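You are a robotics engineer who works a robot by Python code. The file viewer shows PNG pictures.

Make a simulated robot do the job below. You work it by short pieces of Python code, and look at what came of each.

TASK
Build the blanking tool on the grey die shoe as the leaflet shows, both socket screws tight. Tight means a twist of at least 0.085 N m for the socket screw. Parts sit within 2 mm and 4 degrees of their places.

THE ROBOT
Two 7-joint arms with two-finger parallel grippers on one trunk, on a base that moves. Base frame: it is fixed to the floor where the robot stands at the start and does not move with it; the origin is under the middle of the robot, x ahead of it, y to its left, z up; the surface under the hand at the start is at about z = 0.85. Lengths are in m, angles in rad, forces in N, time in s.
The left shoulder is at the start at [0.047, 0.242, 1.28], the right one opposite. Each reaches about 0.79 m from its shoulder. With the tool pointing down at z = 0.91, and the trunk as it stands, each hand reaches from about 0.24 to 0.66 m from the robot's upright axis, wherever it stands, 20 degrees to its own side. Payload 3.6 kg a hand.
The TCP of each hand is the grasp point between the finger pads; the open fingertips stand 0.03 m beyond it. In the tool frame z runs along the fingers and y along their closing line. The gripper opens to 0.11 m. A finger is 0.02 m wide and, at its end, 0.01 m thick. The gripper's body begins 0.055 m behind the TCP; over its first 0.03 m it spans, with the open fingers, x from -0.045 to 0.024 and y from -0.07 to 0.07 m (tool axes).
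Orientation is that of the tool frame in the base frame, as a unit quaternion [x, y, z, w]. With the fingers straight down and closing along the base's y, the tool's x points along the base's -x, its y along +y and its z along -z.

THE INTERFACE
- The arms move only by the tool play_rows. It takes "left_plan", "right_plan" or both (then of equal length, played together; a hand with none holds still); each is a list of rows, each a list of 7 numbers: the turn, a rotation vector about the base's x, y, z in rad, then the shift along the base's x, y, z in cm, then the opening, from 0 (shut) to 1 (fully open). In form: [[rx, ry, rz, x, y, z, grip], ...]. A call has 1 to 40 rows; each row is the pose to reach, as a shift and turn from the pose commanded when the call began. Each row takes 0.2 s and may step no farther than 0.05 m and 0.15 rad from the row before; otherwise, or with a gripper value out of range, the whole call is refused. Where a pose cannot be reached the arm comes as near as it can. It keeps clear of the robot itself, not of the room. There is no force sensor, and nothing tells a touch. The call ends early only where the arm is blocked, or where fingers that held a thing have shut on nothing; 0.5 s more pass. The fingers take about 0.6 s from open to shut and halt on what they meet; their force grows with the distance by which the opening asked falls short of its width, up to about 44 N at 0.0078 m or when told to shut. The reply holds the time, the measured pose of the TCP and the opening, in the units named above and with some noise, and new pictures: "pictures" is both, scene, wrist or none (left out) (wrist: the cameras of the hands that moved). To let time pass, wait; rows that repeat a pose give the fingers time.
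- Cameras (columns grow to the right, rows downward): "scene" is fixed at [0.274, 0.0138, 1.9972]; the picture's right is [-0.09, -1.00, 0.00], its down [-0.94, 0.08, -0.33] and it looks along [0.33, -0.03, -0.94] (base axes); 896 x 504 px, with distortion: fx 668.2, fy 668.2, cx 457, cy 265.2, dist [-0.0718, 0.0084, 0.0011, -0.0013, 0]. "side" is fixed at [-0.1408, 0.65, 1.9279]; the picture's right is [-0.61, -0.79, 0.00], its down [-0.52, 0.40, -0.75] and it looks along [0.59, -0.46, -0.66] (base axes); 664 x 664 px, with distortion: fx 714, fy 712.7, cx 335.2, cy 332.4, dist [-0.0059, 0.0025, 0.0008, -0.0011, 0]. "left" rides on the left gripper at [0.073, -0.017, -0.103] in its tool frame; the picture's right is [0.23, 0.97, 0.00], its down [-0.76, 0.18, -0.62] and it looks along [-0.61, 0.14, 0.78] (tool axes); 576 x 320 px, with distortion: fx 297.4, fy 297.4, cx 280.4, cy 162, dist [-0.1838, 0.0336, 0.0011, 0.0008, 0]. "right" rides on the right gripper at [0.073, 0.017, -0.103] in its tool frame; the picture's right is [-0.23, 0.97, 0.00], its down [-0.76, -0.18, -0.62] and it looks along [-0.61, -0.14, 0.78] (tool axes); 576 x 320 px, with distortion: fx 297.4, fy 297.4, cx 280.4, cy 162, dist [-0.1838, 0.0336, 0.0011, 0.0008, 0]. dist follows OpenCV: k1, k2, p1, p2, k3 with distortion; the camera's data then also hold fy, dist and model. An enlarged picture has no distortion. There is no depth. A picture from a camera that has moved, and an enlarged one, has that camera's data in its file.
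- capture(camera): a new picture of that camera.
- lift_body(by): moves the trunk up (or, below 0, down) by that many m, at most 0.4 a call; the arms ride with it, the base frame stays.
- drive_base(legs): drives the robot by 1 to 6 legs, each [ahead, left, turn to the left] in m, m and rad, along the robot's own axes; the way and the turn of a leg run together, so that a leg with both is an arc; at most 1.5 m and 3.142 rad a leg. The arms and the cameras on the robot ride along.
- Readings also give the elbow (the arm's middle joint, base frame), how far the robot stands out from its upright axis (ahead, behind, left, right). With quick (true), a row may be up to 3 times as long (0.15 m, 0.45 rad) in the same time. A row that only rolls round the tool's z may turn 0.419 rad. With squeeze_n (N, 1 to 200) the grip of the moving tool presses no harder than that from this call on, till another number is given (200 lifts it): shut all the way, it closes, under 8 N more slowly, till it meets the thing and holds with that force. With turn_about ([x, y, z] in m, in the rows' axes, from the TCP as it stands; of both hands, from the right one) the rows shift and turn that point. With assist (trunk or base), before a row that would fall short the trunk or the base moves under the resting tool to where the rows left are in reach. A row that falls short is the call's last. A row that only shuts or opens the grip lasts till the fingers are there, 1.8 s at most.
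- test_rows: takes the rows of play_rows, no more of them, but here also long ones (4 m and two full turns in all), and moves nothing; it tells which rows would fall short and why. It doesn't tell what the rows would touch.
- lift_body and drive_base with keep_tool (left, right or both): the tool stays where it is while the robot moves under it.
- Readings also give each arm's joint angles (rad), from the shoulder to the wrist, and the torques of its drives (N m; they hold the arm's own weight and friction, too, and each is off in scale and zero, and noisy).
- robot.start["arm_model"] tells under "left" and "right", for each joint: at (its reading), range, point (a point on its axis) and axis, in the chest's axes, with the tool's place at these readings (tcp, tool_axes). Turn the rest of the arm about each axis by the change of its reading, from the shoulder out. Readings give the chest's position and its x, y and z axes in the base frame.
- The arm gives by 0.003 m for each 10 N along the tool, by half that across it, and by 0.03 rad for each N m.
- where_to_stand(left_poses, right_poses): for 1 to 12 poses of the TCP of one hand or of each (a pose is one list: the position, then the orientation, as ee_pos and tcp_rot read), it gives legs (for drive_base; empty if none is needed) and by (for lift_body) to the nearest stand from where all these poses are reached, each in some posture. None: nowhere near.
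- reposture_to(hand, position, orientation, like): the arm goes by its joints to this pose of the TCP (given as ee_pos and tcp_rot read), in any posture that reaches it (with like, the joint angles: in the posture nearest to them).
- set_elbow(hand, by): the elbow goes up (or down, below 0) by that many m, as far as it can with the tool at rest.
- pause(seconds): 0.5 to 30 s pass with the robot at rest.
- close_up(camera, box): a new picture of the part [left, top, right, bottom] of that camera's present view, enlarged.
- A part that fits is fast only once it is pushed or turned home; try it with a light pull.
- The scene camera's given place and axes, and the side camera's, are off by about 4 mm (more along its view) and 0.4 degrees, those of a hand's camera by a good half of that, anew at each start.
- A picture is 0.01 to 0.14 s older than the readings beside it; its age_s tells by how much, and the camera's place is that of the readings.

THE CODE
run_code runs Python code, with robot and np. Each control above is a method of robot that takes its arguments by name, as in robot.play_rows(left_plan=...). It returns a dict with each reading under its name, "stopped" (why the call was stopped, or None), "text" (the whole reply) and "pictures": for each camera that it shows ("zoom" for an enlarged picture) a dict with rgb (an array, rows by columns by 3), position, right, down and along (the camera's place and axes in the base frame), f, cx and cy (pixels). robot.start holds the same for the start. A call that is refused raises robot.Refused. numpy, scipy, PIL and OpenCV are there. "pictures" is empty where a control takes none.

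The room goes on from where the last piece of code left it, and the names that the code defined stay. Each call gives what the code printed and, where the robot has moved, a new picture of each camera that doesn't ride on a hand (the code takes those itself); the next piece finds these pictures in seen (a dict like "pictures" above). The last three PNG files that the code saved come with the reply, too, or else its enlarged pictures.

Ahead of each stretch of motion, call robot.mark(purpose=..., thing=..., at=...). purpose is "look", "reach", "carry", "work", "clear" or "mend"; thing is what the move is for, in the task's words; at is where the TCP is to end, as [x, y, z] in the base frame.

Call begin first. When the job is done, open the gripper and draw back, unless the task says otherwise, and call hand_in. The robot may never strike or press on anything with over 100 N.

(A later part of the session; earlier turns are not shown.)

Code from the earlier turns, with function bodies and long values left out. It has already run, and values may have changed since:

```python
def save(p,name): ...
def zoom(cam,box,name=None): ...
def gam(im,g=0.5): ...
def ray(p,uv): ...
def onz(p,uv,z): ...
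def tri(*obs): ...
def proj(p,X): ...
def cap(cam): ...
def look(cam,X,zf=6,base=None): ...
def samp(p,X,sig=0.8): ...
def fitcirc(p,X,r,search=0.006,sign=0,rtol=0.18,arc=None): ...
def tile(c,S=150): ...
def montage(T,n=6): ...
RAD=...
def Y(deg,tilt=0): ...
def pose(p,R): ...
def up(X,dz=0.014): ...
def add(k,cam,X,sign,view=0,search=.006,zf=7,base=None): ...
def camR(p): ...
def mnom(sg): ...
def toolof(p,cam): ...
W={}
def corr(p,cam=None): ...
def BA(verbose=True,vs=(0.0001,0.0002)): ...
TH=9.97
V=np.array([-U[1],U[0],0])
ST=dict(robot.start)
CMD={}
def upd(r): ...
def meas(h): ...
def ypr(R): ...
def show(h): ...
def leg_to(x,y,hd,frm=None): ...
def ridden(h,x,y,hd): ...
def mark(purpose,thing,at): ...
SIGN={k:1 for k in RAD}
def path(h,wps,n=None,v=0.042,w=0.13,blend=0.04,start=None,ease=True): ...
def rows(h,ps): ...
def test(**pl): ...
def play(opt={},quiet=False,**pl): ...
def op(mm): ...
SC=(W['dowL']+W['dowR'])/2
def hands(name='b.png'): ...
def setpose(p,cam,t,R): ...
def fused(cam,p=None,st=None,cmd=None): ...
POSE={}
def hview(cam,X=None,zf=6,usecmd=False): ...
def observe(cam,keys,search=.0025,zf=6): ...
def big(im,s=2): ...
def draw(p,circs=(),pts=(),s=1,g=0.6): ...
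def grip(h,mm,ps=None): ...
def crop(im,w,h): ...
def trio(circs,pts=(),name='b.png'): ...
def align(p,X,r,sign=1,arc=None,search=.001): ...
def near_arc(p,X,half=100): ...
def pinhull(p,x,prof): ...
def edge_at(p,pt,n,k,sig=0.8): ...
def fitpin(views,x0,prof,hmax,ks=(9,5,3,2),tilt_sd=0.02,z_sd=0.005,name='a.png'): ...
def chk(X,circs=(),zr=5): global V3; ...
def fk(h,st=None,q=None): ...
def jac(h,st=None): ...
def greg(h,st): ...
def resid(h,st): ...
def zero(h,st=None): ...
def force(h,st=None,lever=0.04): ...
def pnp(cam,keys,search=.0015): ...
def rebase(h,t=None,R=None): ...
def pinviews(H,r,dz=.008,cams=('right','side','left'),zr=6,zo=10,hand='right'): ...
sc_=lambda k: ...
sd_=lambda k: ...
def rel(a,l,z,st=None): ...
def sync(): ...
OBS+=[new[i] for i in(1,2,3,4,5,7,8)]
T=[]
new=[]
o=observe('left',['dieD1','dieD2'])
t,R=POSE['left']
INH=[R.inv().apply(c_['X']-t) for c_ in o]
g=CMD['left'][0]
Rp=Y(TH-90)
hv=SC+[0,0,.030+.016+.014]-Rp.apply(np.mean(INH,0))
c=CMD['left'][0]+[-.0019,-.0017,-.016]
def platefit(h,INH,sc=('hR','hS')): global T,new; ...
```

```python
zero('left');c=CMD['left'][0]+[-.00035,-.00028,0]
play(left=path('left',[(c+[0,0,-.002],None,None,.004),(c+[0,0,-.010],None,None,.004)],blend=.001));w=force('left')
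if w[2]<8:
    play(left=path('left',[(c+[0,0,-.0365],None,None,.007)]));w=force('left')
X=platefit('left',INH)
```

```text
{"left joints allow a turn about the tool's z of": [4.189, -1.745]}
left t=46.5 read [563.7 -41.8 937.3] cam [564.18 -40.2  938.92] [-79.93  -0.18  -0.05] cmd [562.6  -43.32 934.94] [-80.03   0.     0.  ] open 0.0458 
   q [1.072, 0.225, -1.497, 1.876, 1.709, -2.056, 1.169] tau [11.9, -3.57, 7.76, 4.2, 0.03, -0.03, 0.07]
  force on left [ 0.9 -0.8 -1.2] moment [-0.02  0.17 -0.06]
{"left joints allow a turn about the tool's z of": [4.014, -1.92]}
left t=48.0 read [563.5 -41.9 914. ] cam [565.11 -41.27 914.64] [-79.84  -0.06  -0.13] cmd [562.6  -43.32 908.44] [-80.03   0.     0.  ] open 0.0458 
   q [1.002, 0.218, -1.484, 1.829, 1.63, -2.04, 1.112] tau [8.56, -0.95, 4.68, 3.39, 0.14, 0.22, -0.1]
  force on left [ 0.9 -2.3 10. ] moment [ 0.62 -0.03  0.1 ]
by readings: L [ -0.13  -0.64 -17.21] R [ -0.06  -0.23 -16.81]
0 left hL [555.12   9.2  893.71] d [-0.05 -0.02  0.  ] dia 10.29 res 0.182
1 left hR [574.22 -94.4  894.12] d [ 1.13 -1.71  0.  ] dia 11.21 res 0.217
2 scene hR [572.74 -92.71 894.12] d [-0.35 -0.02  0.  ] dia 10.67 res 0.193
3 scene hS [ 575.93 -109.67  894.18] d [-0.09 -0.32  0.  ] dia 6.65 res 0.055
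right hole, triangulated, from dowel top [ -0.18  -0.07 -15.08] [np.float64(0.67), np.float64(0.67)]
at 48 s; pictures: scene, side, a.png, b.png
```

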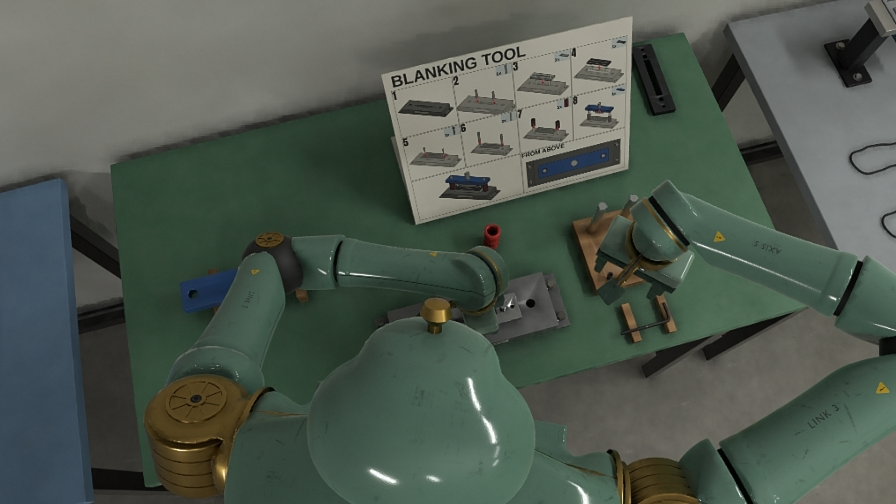

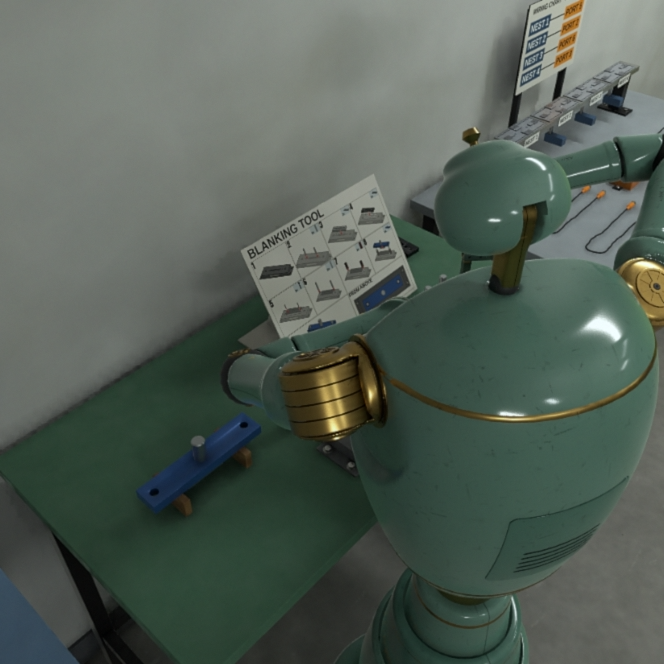

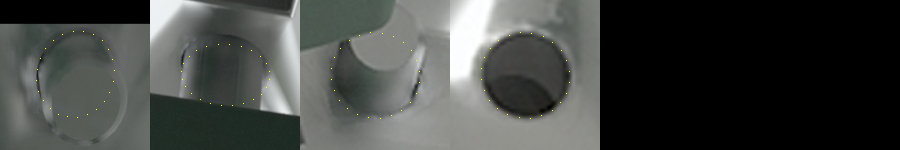

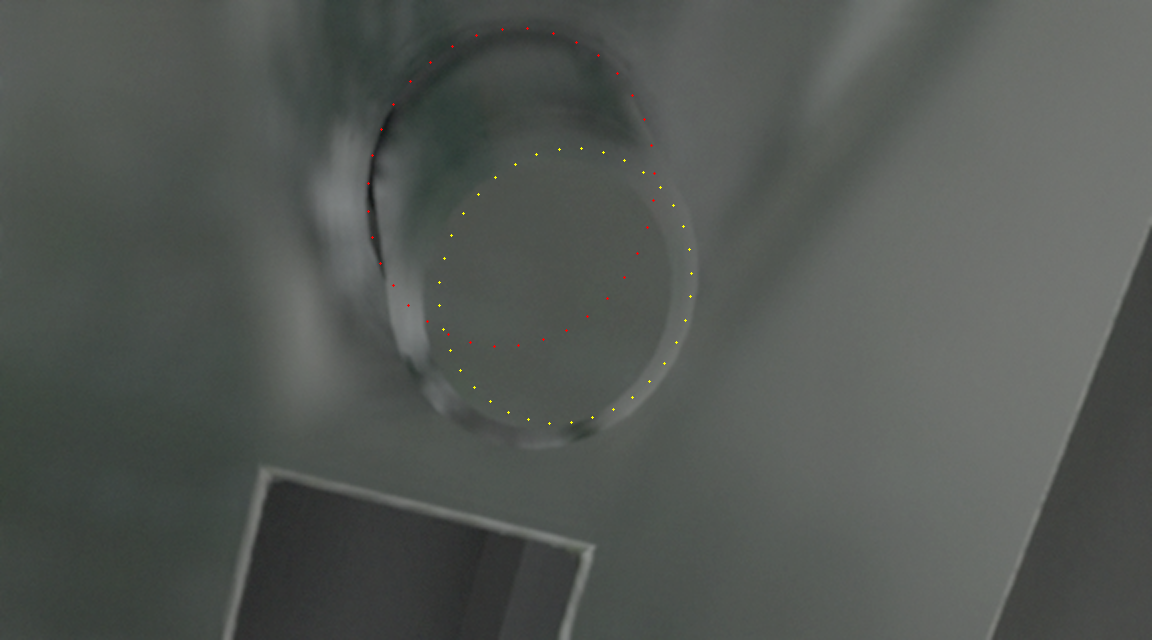

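```python
c=CMD['left'][0]+[0,0,.002];hd=np.degrees(ST['robot x, y, heading'][2]);LWp=rel(.396,.358,1.145)
mark('clear','die plate',LWp)
play(left=[(c,CMD['left'][1],op(66))]*2+path('left',[(c+[0,0,.02],None,op(70),.02),(c+[0,0,.10],),(LWp,Y(hd-99,13),op(85))],start=(c,CMD['left'][1]))[0:0],quiet=True)
play(left=path('left',[(c+[0,0,.02],None,op(70),.02),(c+[0,0,.12],),(LWp,Y(hd-99,13),op(85))],blend=.05))
TC=(W['strD1']+W['strD2'])/2;d=W['strS2']-W['strS1'];TY=np.degrees(np.arctan2(d[1],d[0]));print(TC,TY)
r=robot.where_to_stand(right_poses=[pose([TC[0],TC[1],.88],Y(TY)),pose(SC+[0,0,.045],Y(TH-90)),pose(SC+[0,0,.09],Y(TH-90))]);print(r['text'])
print(rel(*r['legs'][0][:2],0))
save(draw(hview('scene',W['tR'],8)),'a.png')
```

```text
{"left joints allow a turn about the tool's z of": [4.014, -1.92]}
{"left joints allow a turn about the tool's z of": [3.142, -3.491]}
left t=52.1 read [ 728.1  294.4 1148. ] cam [ 728.36  294.7  1149.48] [-114.26  -13.12   -0.15] cmd [ 727.26  291.66 1145.  ] [-114.36  -13.      0.  ] open 0.0856 
   q [1.115, 1.241, -0.757, 1.915, 2.553, -2.278, -0.241] tau [8.65, 5.81, 6.31, 0.86, 0.17, 0.12, 0.05]
[ 1.0329 -0.4533  0.8618] 6.967262441120896
legs: [[0.225, -0.3, 0.0], [0.0, 0.0, 1.047]]
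by: 0.0
[ 0.3881 -0.2976  0.    ]
at 52 s; pictures: scene, side, a.png
```

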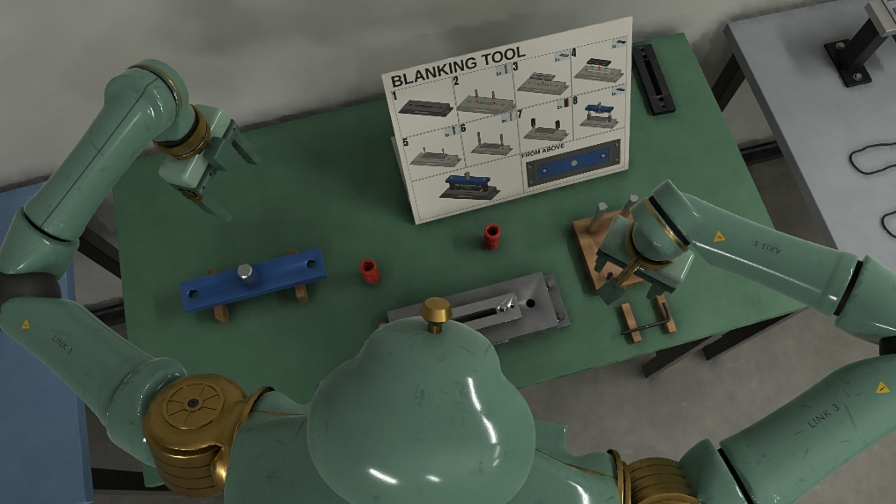

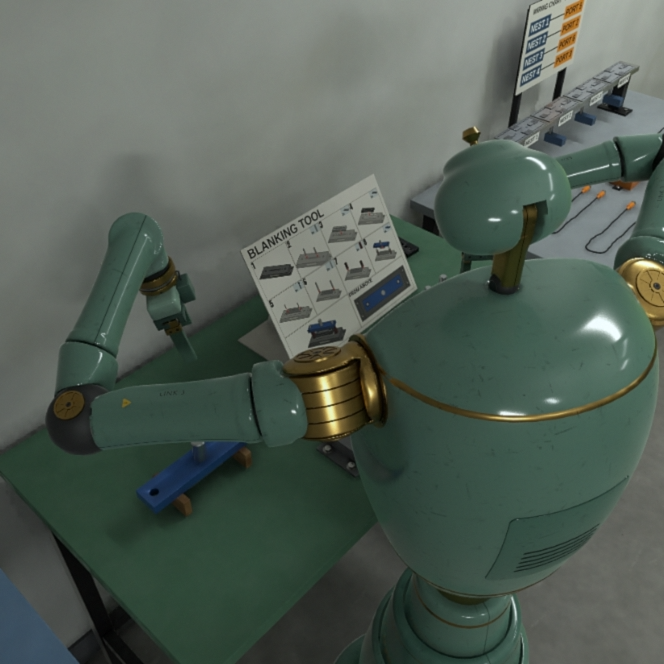

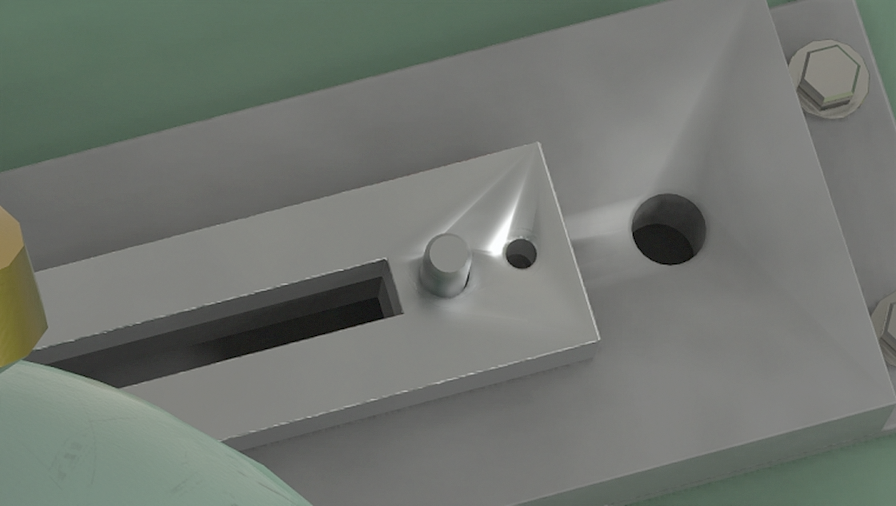

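```python
TG=np.r_[TC[:2],.8815]
mark('reach','stripper plate',TG)
r=upd(robot.drive_base(legs=[leg_to(.335,-.31,np.radians(42))]));print(ST['robot x, y, heading'],ST['right_elbow'],ST['stands out'])
sync();show('left');show('right')
ps=path('right',[([.83,-.48,1.09],Y(TY),op(72)),(TG+[0,-.015,.13],),(TG+[0,0,.035],None,None,.025)],blend=.08)
test(right=ps)
for q in ps: print(q[0])
test(right=path('right',[([.83,-.48,1.09],Y(TY),op(72)),(TG+[0,-.015,.13],),(TG,),(TG+[0,-.02,.15],),([.78,-.49,1.08],),(SC+[0,0,.18],Y(TH-90)),(SC+[0,0,.04],)]))
hands('a.png')
```

```text
[0.3329, -0.313, 0.731] [0.8294, -0.4944, 1.3741] [0.459, 0.288, 0.604, 0.539]
left t=55.1 read [ 389.8  221.3 1147.8] cam [ 390.71  221.63 1147.77] [-56.82 -13.05  -0.16] cmd [ 390.26  221.46 1147.78] [-56.9  -13.06  -0.19] open 0.0856 
   q [1.115, 1.241, -0.759, 1.916, 2.552, -2.278, -0.239] tau [9.1, 4.96, 6.53, 0.28, 0.26, 0.16, -0.05]
right t=55.1 read [ 758.  -226.1 1109.1] cam [ 757.52 -226.04 1108.59] [22.55 -0.16 -0.26] cmd [ 757.76 -226.07 1108.84] [22.52 -0.17 -0.26] open 0.0726 
   q [2.162, 0.887, -2.114, 2.201, -1.833, 1.531, -2.051] tau [11.99, -1.46, 6.22, -1.7, -0.17, 0.13, 0.07]
16 rows: every row is in reach
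[ 0.7633 -0.2455  1.1074]
[ 0.7744 -0.2844  1.1045]
[ 0.7854 -0.3234  1.1016]
[ 0.7965 -0.3623  1.0987]
[ 0.8076 -0.4012  1.0958]
[ 0.8233 -0.4381  1.0911]
[ 0.8514 -0.4651  1.0813]
[ 0.8878 -0.4756  1.0676]
[ 0.9256 -0.4745  1.053 ]
[ 0.9633 -0.4723  1.0384]
[ 1.0009 -0.4701  1.0234]
[ 1.0263 -0.4663  0.999 ]
[ 1.0326 -0.4627  0.9761]
[ 1.0329 -0.459   0.9523]
[ 1.0329 -0.4552  0.9284]
[ 1.0329 -0.4533  0.9165]
39 rows: right hand would fall short: row 24, 25, 26, 27, 28, 29, 30, 31, 32, 33, 34, 35, 36, 37, 38, 39 (row 24: joint 4 at its end (1 is at the shoulder); short by 0.004 m and 0.0 rad; another posture of the arm reaches the last pose; with assist the robot looks for a place from which the rows are in reach)
at 55 s; pictures: scene, side, a.png
```

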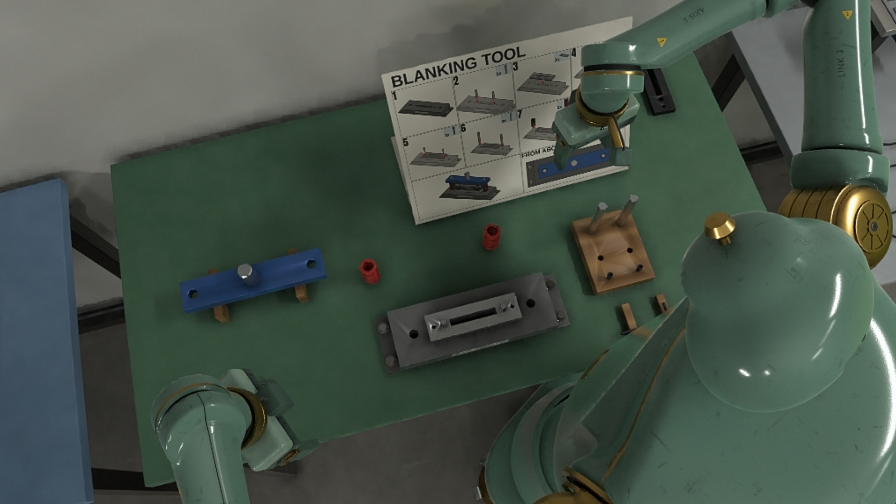

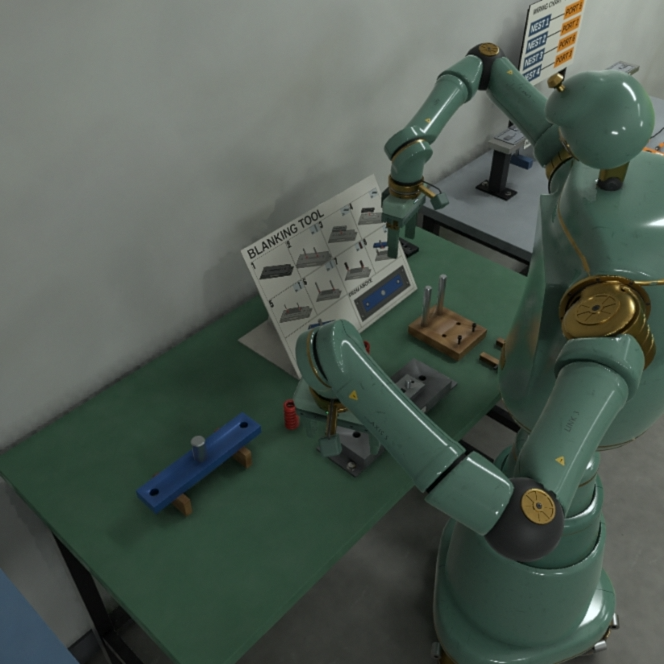

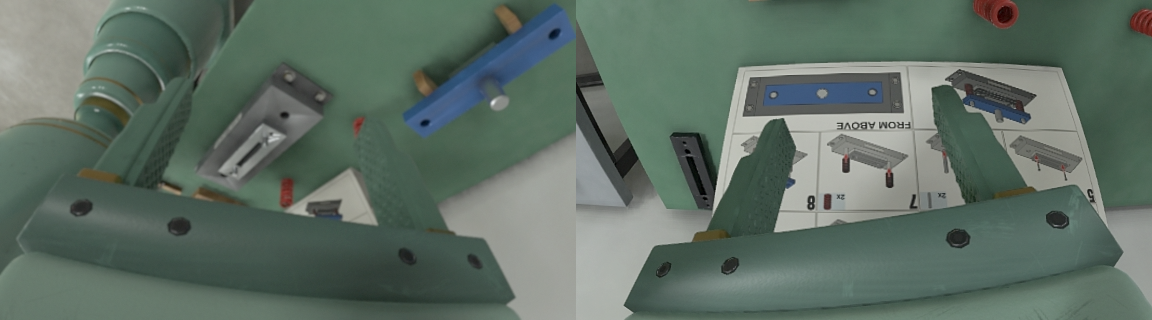

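```python
T=[];new=[];observe('left',['bluR','bluL','pilL']);observe('right',['strD1','strS1','strD2'])
play(right=ps);print(ST['right_elbow'])
o=observe('right',['strD1','strD2','strS2'])
save(montage(T),'a.png');hands()
```

```text
0 left bluR [678.45 228.53 905.82] d [-1.09  0.35  0.  ] dia 16.17 res 0.067
1 left bluL [642.94 433.23 905.82] d [-0.85  0.38  0.  ] dia 16.39 res 0.066
2 left pilL [545.14  61.66 880.93] d [-1.26  0.63  0.  ] dia 15.82 res 0.058
3 right strD1 [ 981.45 -459.5   861.81] d [0.07 0.03 0.  ] dia 10.26 res 0.064
4 right strS1 [ 964.45 -461.57  861.81] d [0.04 0.09 0.  ] dia 6.45 res 0.082
5 right strD2 [1084.75 -447.13  861.81] d [0.25 0.01 0.  ] dia 10.29 res 0.085
{"right joints allow a turn about the tool's z of": [5.934, 0.0]}
right t=58.8 read [1032.7 -454.5  916.8] cam [1032.09 -454.27  916.3 ] [ 7.02 -0.05  0.21] cmd [1032.94 -453.34  916.5 ] [6.97 0.   0.  ] open 0.0726 
   q [1.593, 1.199, -2.143, 1.182, -1.639, 1.162, -2.939] tau [10.99, 1.23, 5.67, -2.3, -0.07, 0.03, 0.01]
[0.8199, -0.578, 1.2555]
6 right strD1 [ 979.43 -458.91  861.81] d [-1.95  0.62  0.  ] dia 9.82 res 0.024
7 right strD2 [1084.3  -447.16  861.81] d [-0.2  -0.01  0.  ] dia 10.43 res 0.02
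8 right strS2 [1101.21 -445.09  861.81] d [-0.06 -0.15  0.  ] dia 6.63 res 0.025
at 59 s; pictures: scene, side, a.png, b.png
```

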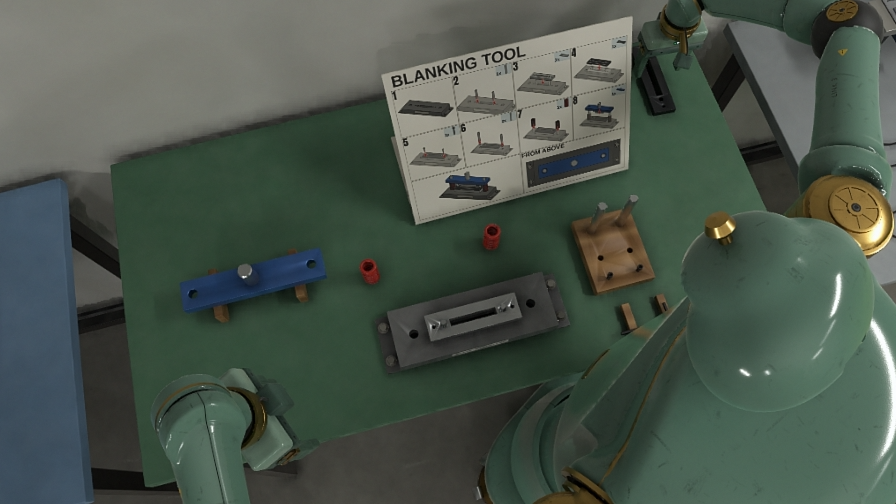

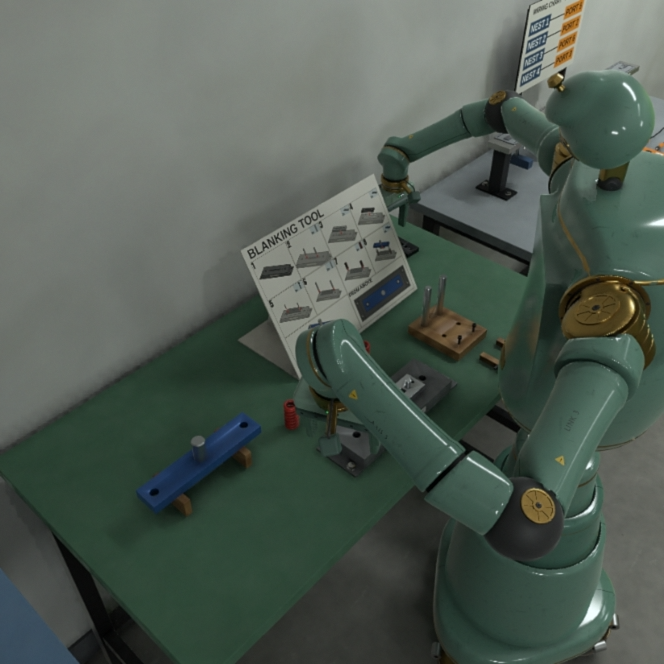

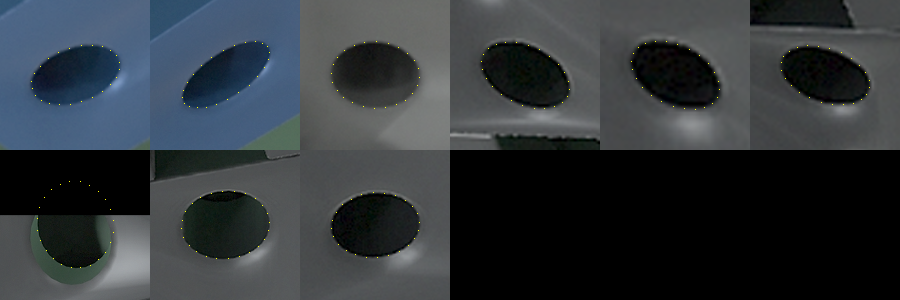

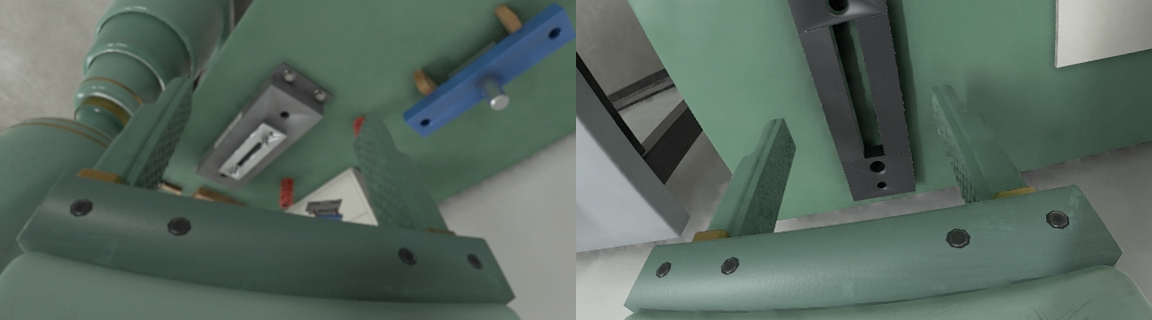

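```python
OBS+=[new[i] for i in(0,1,2,3,4,5,7,8)]
sync();zero('right')
ps=path('right',[(TG+[0,0,-.0005],Y(TY),op(62),.015)]);ps+=grip('right',0,ps)
play(right=ps);force('right')
T=[];new=[];SIGN['strD1']=0;o=observe('right',['strD1','strD2'],search=.0012);t,R=POSE['right']
INH=[R.inv().apply(c_['X']-t) for c_ in o];print(np.array(INH)*1000,np.linalg.norm(INH[0]-INH[1]))
save(montage(T),'a.png');hands()
g=CMD['right'][0];Rp=Y(TH-90);hv=SC+[0,0,.030+.014+.013]-Rp.apply(np.mean(INH,0))
ps=path('right',[(g+[0,0,.02],None,None,.015),(g+[0,-.015,.13],),([.835,-.485,1.06],Y(-8)),([.72,-.25,1.07],Y(-50)),(hv+[0,0,.06],Rp),(hv,None,None,.02)],blend=.07)
test(right=ps)
for q in ps: print(q[0],ypr(q[1])[0].round())
```

```text
{"right joints allow a turn about the tool's z of": [5.934, 0.0]}
right t=60.9 read [1033.  -454.   880.8] cam [1034.49 -454.39  880.26] [ 7.02  0.21 -0.1 ] cmd [1032.94 -453.34  881.  ] [6.97 0.   0.  ] open 0.0456 
   q [1.466, 1.129, -2.115, 1.075, -1.557, 1.08, -2.962] tau [12.08, 3.73, 4.91, -2.12, -0.29, 0.0, 0.17]
  force on right [ 1.1  0.4 -1.5] moment [0.17 0.45 0.13]
0 right strD1 [ 981.37 -460.75  861.81] d [-0.   -1.22  0.  ] dia 10.46 res 0.018
1 right strD2 [1084.18 -448.1   861.81] d [-0.32 -0.96  0.  ] dia 10.38 res 0.018
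[[ 52.7081  -0.0603  18.932 ]
 [-50.8749  -0.0584  18.5157]] 0.1035838362640724
25 rows: every row is in reach
[ 1.0329 -0.4533  0.8883] 7.0
[ 1.0329 -0.4541  0.9065] 7.0
[ 1.0329 -0.4596  0.9471] 7.0
[ 1.0288 -0.4653  0.9872] 7.0
[ 1.0022 -0.4706  1.0166] 5.0
[ 0.9632 -0.4742  1.0283] 2.0
[ 0.9236 -0.4775  1.0381] -1.0
[ 0.8838 -0.4795  1.0478] -4.0
[ 0.8456 -0.4686  1.0562] -8.0
[ 0.8172 -0.4434  1.0612] -15.0
[ 0.7972 -0.4078  1.0633] -22.0
[ 0.7792 -0.371   1.0648] -28.0
[ 0.7612 -0.3342  1.0664] -35.0
[ 0.7431 -0.2975  1.0677] -42.0
[ 0.7233 -0.2617  1.0666] -48.0
[ 0.7016 -0.2271  1.0625] -53.0
[ 0.6783 -0.1942  1.0556] -58.0
[ 0.6543 -0.162   1.0472] -63.0
[ 0.6303 -0.1299  1.0389] -67.0
[ 0.6063 -0.0977  1.0306] -72.0
[ 0.5823 -0.0656  1.0223] -77.0
[ 0.5666 -0.0446  1.0047] -80.0
[ 0.5649 -0.0423  0.9855] -80.0
[ 0.5649 -0.0423  0.966 ] -80.0
[ 0.5649 -0.0423  0.9563] -80.0
at 61 s; pictures: scene, side, a.png, b.png
```

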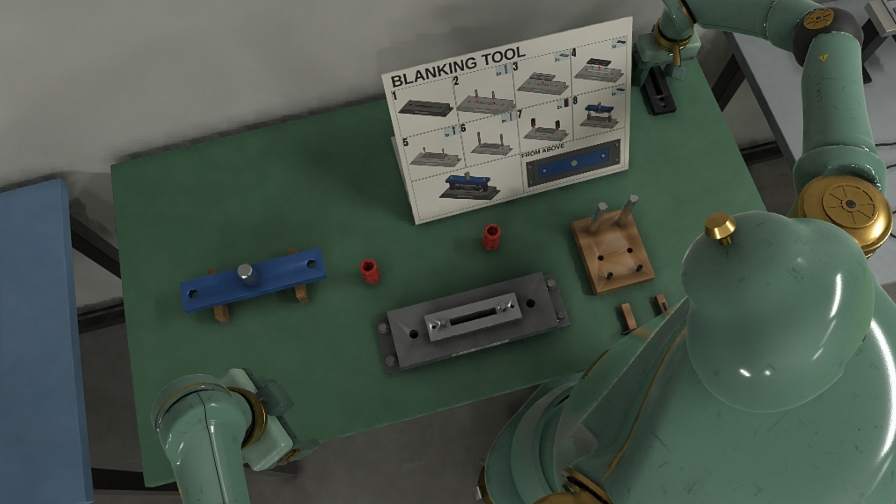

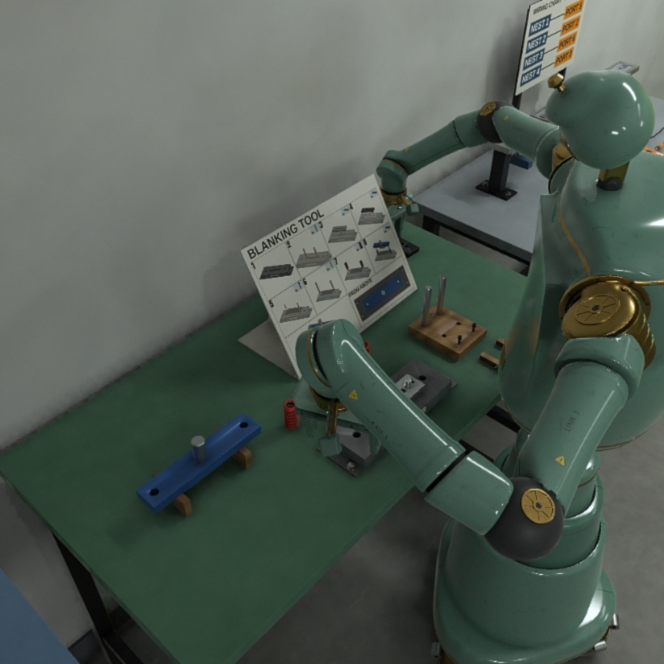

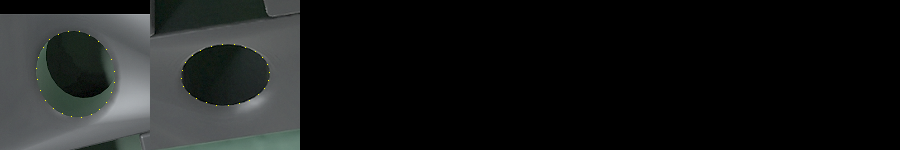

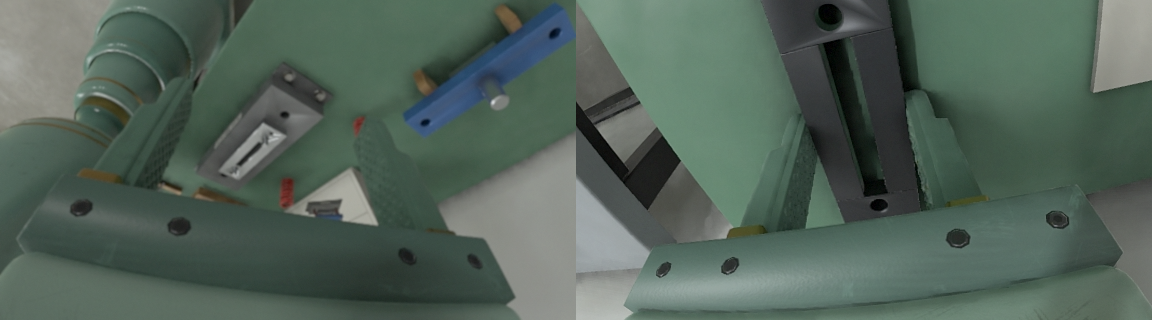

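```python
mark('carry','stripper plate',hv-[0,0,.030])
play(right=ps);zero('right')
def platefit2(h,INH):
    global T,new
    T=[];new=[];t,R=fused(h);W['hL'],W['hR']=[t+R.apply(v) for v in INH];e=(W['hR']-W['hL'])*17/104;W['hS']=W['hR']+e;W['hT']=W['hL']-e;RAD['hT']=.0033;SIGN['hT']=0
    print('by readings: L',((W['hL']-W['tL'])*1000).round(2),'R',((W['hR']-W['tR'])*1000).round(2))
    a=observe(h,['hL','hR'],search=.001);b=observe('scene',['hL','hR','hT','hS'],search=.0015);c=observe('left',['hL','hT','pilL'],search=.002)
    save(montage(T),'a.png');save(np.hstack([draw(hview(h,W[k],6),[(W[k],.004),(W['h'+k[1]],.0052)]) for k in('tL','tR')]),'b.png')
    return a,b,c
a,b,c=platefit2('right',INH)
```

```text
{"right joints allow a turn about the tool's z of": [3.142, -3.316]}
right t=67.0 read [567.  -42.4 957.5] cam [565.66 -42.74 956.3 ] [-80.06   0.04   0.18] cmd [564.93 -42.32 956.26] [-80.03   0.     0.  ] open 0.0456 
   q [1.524, 0.052, -1.873, 1.71, -2.19, 1.529, 0.241] tau [16.19, -0.29, 8.51, 0.6, -0.21, 0.13, 0.05]
by readings: L [ 1.98 -0.5  27.06] R [ 1.9  -0.22 27.45]
0 right hL [557.23   9.3  937.98] d [-0.05 -0.06  0.  ] dia 10.48 res 0.019
1 right hR [575.12 -92.62 938.37] d [0.06 0.06 0.  ] dia 10.39 res 0.02
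2 scene hL [556.88   9.84 937.98] d [-0.4   0.48  0.  ] dia 10.44 res 0.073
3 scene hR [574.75 -92.5  938.37] d [-0.31  0.19  0.  ] dia 10.43 res 0.111
4 scene hT [554.05  26.62 937.91] d [-0.32  0.58  0.  ] dia 6.67 res 0.054
5 scene hS [ 577.67 -109.14  938.44] d [-0.29  0.22  0.  ] dia 6.7 res 0.072
6 left hL [556.3   10.41 937.98] d [-0.99  1.05  0.  ] dia 10.03 res 0.069
7 left hT [553.37  27.3  937.91] d [-1.01  1.26  0.  ] dia 6.28 res 0.065
8 left pilL [545.6   61.79 880.93] d [-0.8   0.75  0.  ] dia 15.82 res 0.043
at 67 s; pictures: scene, side, a.png, b.png
```

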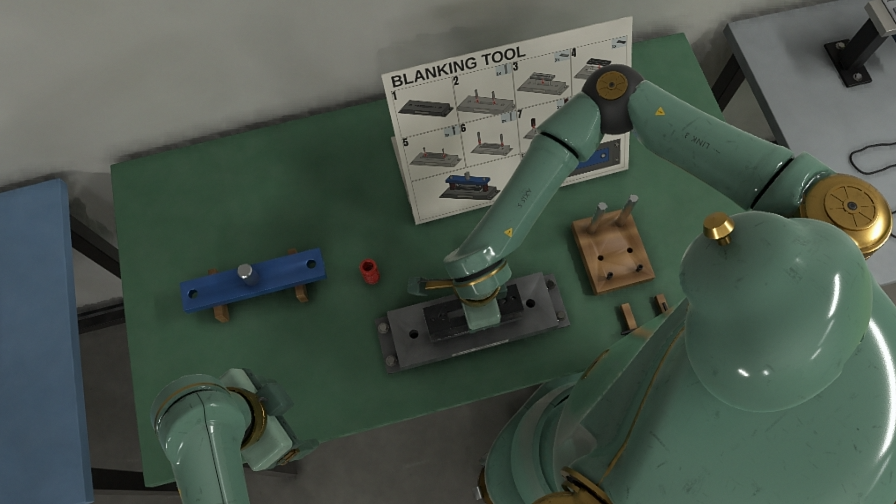

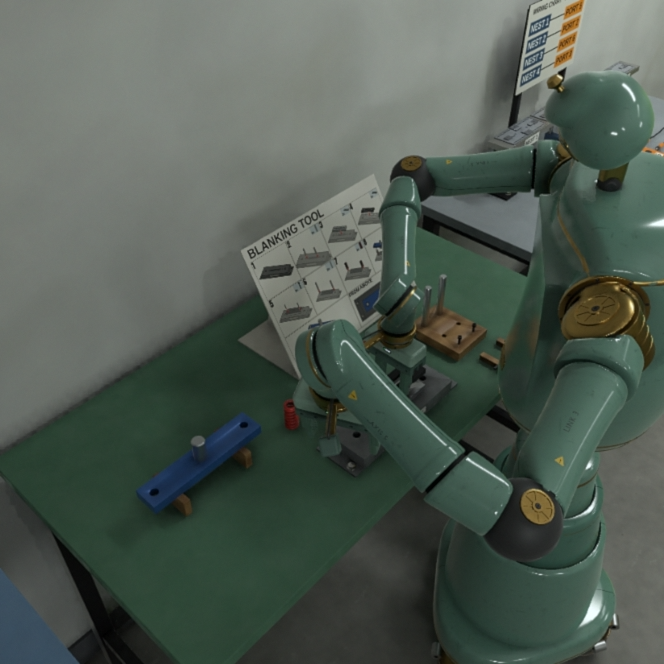

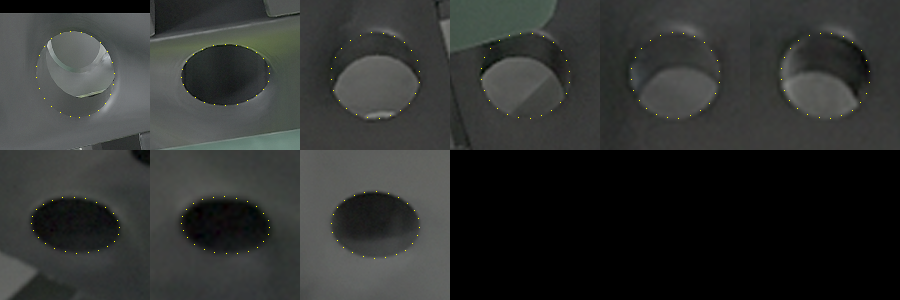

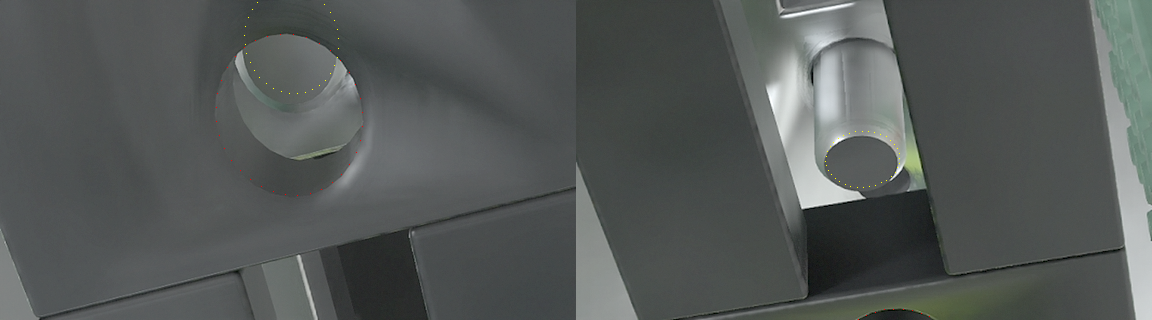

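```python
c=CMD['right'][0]+[-.0017,0,-.0115]
play(right=path('right',[(c,None,None,.007)]))
a,b,_=platefit2('right',INH);e=(b[0]['X']+b[1]['X']+b[2]['X']+b[3]['X'])/4-(W['tL']+W['tR'])/2;print(e*1000)
if np.hypot(*e[:2])<.001:
    zero('right');c=CMD['right'][0]-[e[0],e[1],0]
    play(right=path('right',[(c+[0,0,-.002],None,None,.004),(c+[0,0,-.009],None,None,.004)],blend=.001));w=force('right')
    if w[2]<8:
        play(right=path('right',[(c+[0,0,-.0225],None,None,.006)]));w=force('right')
        t,R=fused('right');print([(t+R.apply(v))*1000 for v in INH])
        save(np.hstack([draw(hview('right',W[k],5)) for k in('tL','tR')]),'b.png');save(draw(hview('left',W['tL']-.03*V,4),s=2),'c.png')
```

```text
{"right joints allow a turn about the tool's z of": [3.142, -3.316]}
right t=67.9 read [563.9 -42.  943.8] cam [565.94 -42.22 945.24] [-80.19  -0.05   0.08] cmd [563.23 -42.32 944.76] [-80.03   0.     0.  ] open 0.0456 
   q [1.499, 0.045, -1.888, 1.691, -2.206, 1.511, 0.246] tau [16.05, -0.19, 8.39, 0.85, -0.23, 0.02, 0.08]
by readings: L [ 0.59 -0.05 14.65] R [ 0.39  0.21 15.11]
0 right hL [555.84   9.76 925.57] d [-0.05 -0.05  0.  ] dia 10.48 res 0.021
1 right hR [573.61 -92.16 926.03] d [0.06 0.09 0.  ] dia 10.39 res 0.018
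2 scene hL [556.17   9.77 925.57] d [ 0.28 -0.04  0.  ] dia 10.43 res 0.057
3 scene hR [574.03 -92.68 926.03] d [ 0.49 -0.43  0.  ] dia 10.46 res 0.081
4 scene hT [553.18  26.43 925.49] d [ 0.18 -0.06  0.  ] dia 6.56 res 0.071
5 scene hS [ 577.03 -109.42  926.1 ] d [ 0.59 -0.48  0.  ] dia 6.68 res 0.059
6 left hL [555.84   9.7  925.57] d [-0.06 -0.11  0.  ] dia 10.09 res 0.073
7 left hT [552.92  26.43 925.49] d [-0.08 -0.06  0.  ] dia 6.28 res 0.076
8 left pilL [545.59  61.81 880.93] d [-0.8   0.78  0.  ] dia 15.83 res 0.057
[ 0.8729 -0.1745 14.8762]
{"right joints allow a turn about the tool's z of": [3.142, -3.316]}
right t=69.1 read [562.9 -41.5 936.5] cam [562.2  -41.65 936.98] [-80.09  -0.02   0.15] cmd [562.36 -42.15 935.76] [-80.03   0.     0.  ] open 0.0456 
   q [1.484, 0.038, -1.899, 1.679, -2.218, 1.499, 0.253] tau [14.85, -0.08, 8.39, 1.44, -0.03, -0.01, 0.07]
  force on right [0.7 0.9 0.7] moment [-0.13 -0.1  -0.01]
{"right joints allow a turn about the tool's z of": [3.142, -3.316]}
right t=70.2 read [562.6 -42.4 925.2] cam [563.06 -43.14 926.09] [-80.02   0.04  -0.14] cmd [562.36 -42.15 922.26] [-80.03   0.     0.  ] open 0.0456 
   q [1.463, 0.038, -1.909, 1.662, -2.224, 1.482, 0.248] tau [13.32, -0.13, 5.42, 1.14, -0.17, 0.18, 0.15]
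  force on right [0.7 1.5 8.4] moment [-0.21  0.22  0.06]
[array([553.5867,   9.1322, 906.7382]), array([571.5361, -92.8839, 907.1069])]
at 70 s; pictures: scene, side, a.png, b.png, c.png
```

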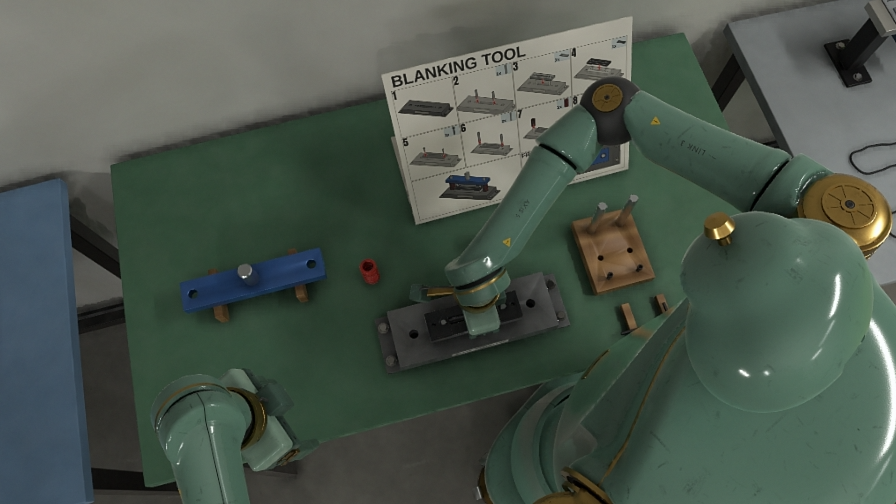

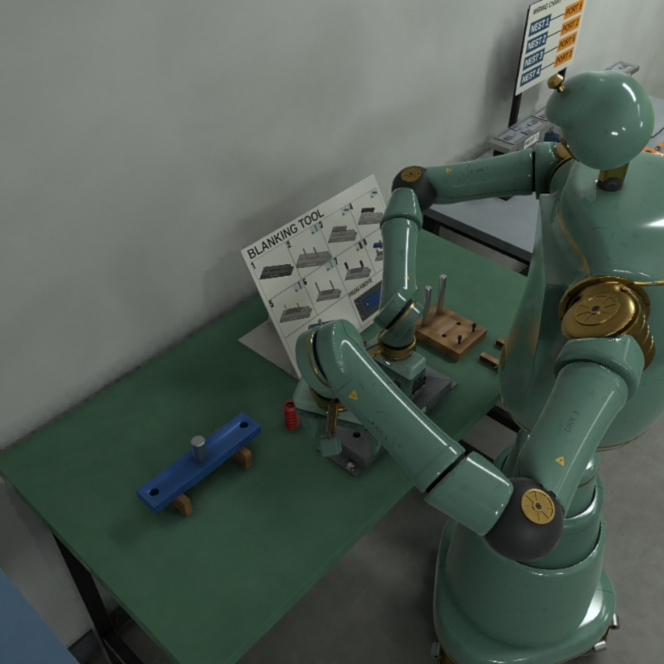

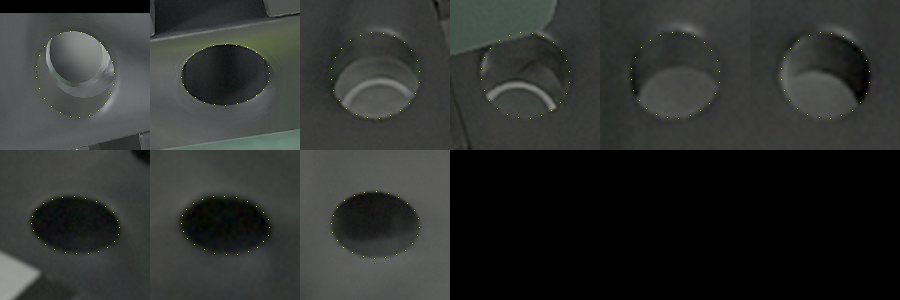

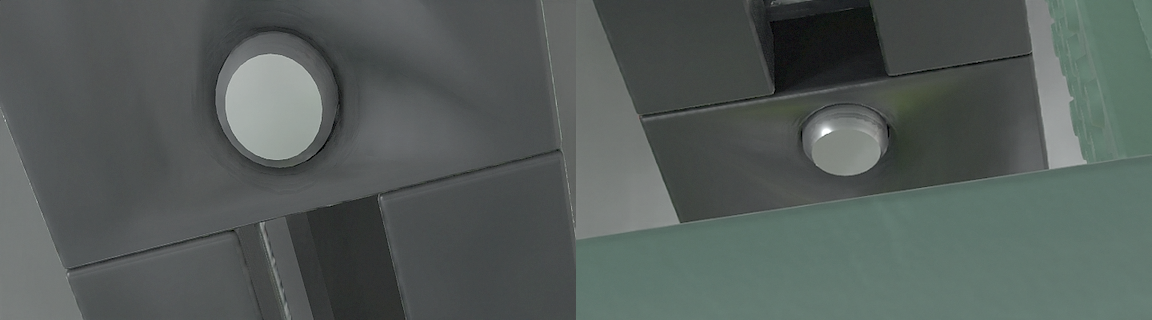

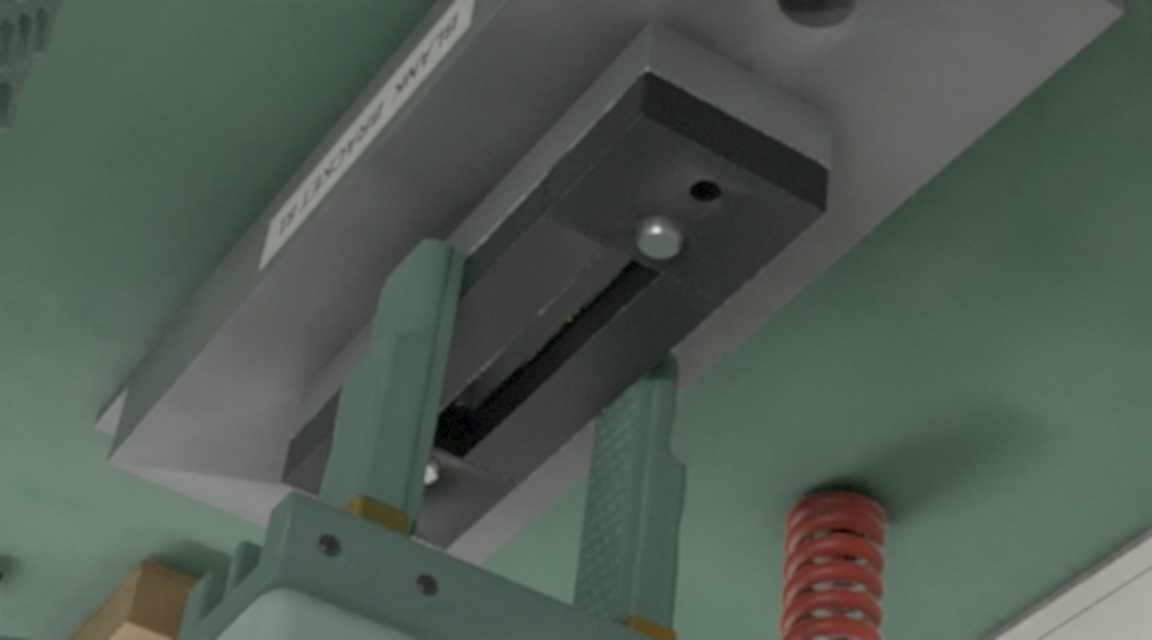

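```python
c=CMD['right'][0]+[0,0,.002];hd=np.degrees(ST['robot x, y, heading'][2]);RW=rel(.39,-.15,1.06)
mark('clear','stripper plate',RW)
play(right=[(c,CMD['right'][1],op(64))]*2,quiet=True)
play(right=path('right',[(c+[0,0,.02],None,op(68),.02),(c+[0,0,.10],Y(-65)),(RW,Y(hd-25),op(30))],blend=.05))
mark('reach','socket screw',W['s1']+[0,0,.024])
r=upd(robot.drive_base(legs=[leg_to(.19,-.168,.165)]));print(ST['robot x, y, heading'])
sync();show('left');show('right')
T=[];new=[]
for k in 'LR': W['h'+k+'s']=W['scr'+k]+[0,0,.026];RAD['h'+k+'s']=.0033;SIGN['h'+k+'s']=1
for k in('hLs','hRs','tL','tR'):
    cs=[observe(c_,[k])[0] for c_ in('scene','side','left')];print(k,(tri(*[(c_['p'],c_['uv']) for c_ in cs[:2]])[0]-W[k])*1000)
save(montage(T),'a.png');hands()
```

```text
{"right joints allow a turn about the tool's z of": [3.142, -3.316]}
{"right joints allow a turn about the tool's z of": [5.411, -1.222]}
right t=74.7 read [ 724.  -164.  1059.2] cam [ 724.85 -164.07 1060.15] [16.67 -0.    0.19] cmd [ 723.2  -164.11 1060.  ] [16.88  0.    0.  ] open 0.0287 
   q [1.976, 0.642, -2.061, 2.086, -1.878, 1.414, -1.747] tau [13.23, 0.82, 6.34, -1.06, -0.17, 0.06, 0.08]
[0.1924, -0.1691, 0.17]
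left t=76.8 read [ 523.4  253.8 1148.8] cam [ 523.64  252.78 1147.95] [-89.06 -13.04  -0.15] cmd [ 523.52  253.29 1148.37] [-89.06 -13.02  -0.21] open 0.0856 
   q [1.119, 1.241, -0.759, 1.916, 2.557, -2.281, -0.236] tau [8.5, 5.96, 6.3, 1.29, 0.12, 0.09, 0.01]
right t=76.8 read [ 601.9 -249.8 1059.9] cam [ 602.6  -250.44 1059.63] [-15.35   0.01   0.17] cmd [ 602.25 -250.12 1059.77] [-15.38   0.01   0.08] open 0.0287 
   q [1.976, 0.642, -2.059, 2.084, -1.878, 1.414, -1.747] tau [13.66, 0.28, 6.53, -1.41, -0.07, 0.08, 0.0]
0 scene hLs [552.18  26.   906.92] d [-0.23 -0.59  0.  ] dia 6.64 res 0.058
1 side hLs [552.57  25.3  906.92] d [ 0.16 -1.3   0.  ] dia 6.36 res 0.061
2 left hLs [551.4   25.82 906.92] d [-1.01 -0.77  0.  ] dia 6.26 res 0.042
hLs [-0.5308 -0.6288  1.0732]
3 scene hRs [ 576.17 -110.02  906.92] d [ 0.05 -0.8   0.  ] dia 6.63 res 0.056
4 side hRs [ 576.61 -110.64  906.92] d [ 0.49 -1.42  0.  ] dia 6.29 res 0.087
5 left hRs [ 575.08 -110.03  906.92] d [-1.04 -0.8   0.  ] dia 5.98 res 0.108
hRs [-0.2167 -0.6847  0.9974]
6 scene tL [554.9    9.33 910.92] d [-0.4  -0.53  0.  ] dia 8.04 res 0.053
7 side tL [554.82   9.32 910.92] d [-0.49 -0.54  0.  ] dia 8.1 res 0.094
8 left tL [554.15  10.17 910.92] d [-1.15  0.31  0.  ] dia 8.32 res 0.073
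tL [-0.4256 -0.5487 -0.0334]
9 scene tR [572.83 -92.97 910.92] d [-0.33 -0.51  0.  ] dia 8.11 res 0.039
10 side tR [572.74 -93.05 910.92] d [-0.41 -0.59  0.  ] dia 8.22 res 0.086
11 left tR [571.78 -91.7  910.92] d [-1.37  0.76  0.  ] dia 8.02 res 0.119
tR [-0.3901 -0.5338  0.0457]
at 77 s; pictures: scene, side, a.png, b.png
```

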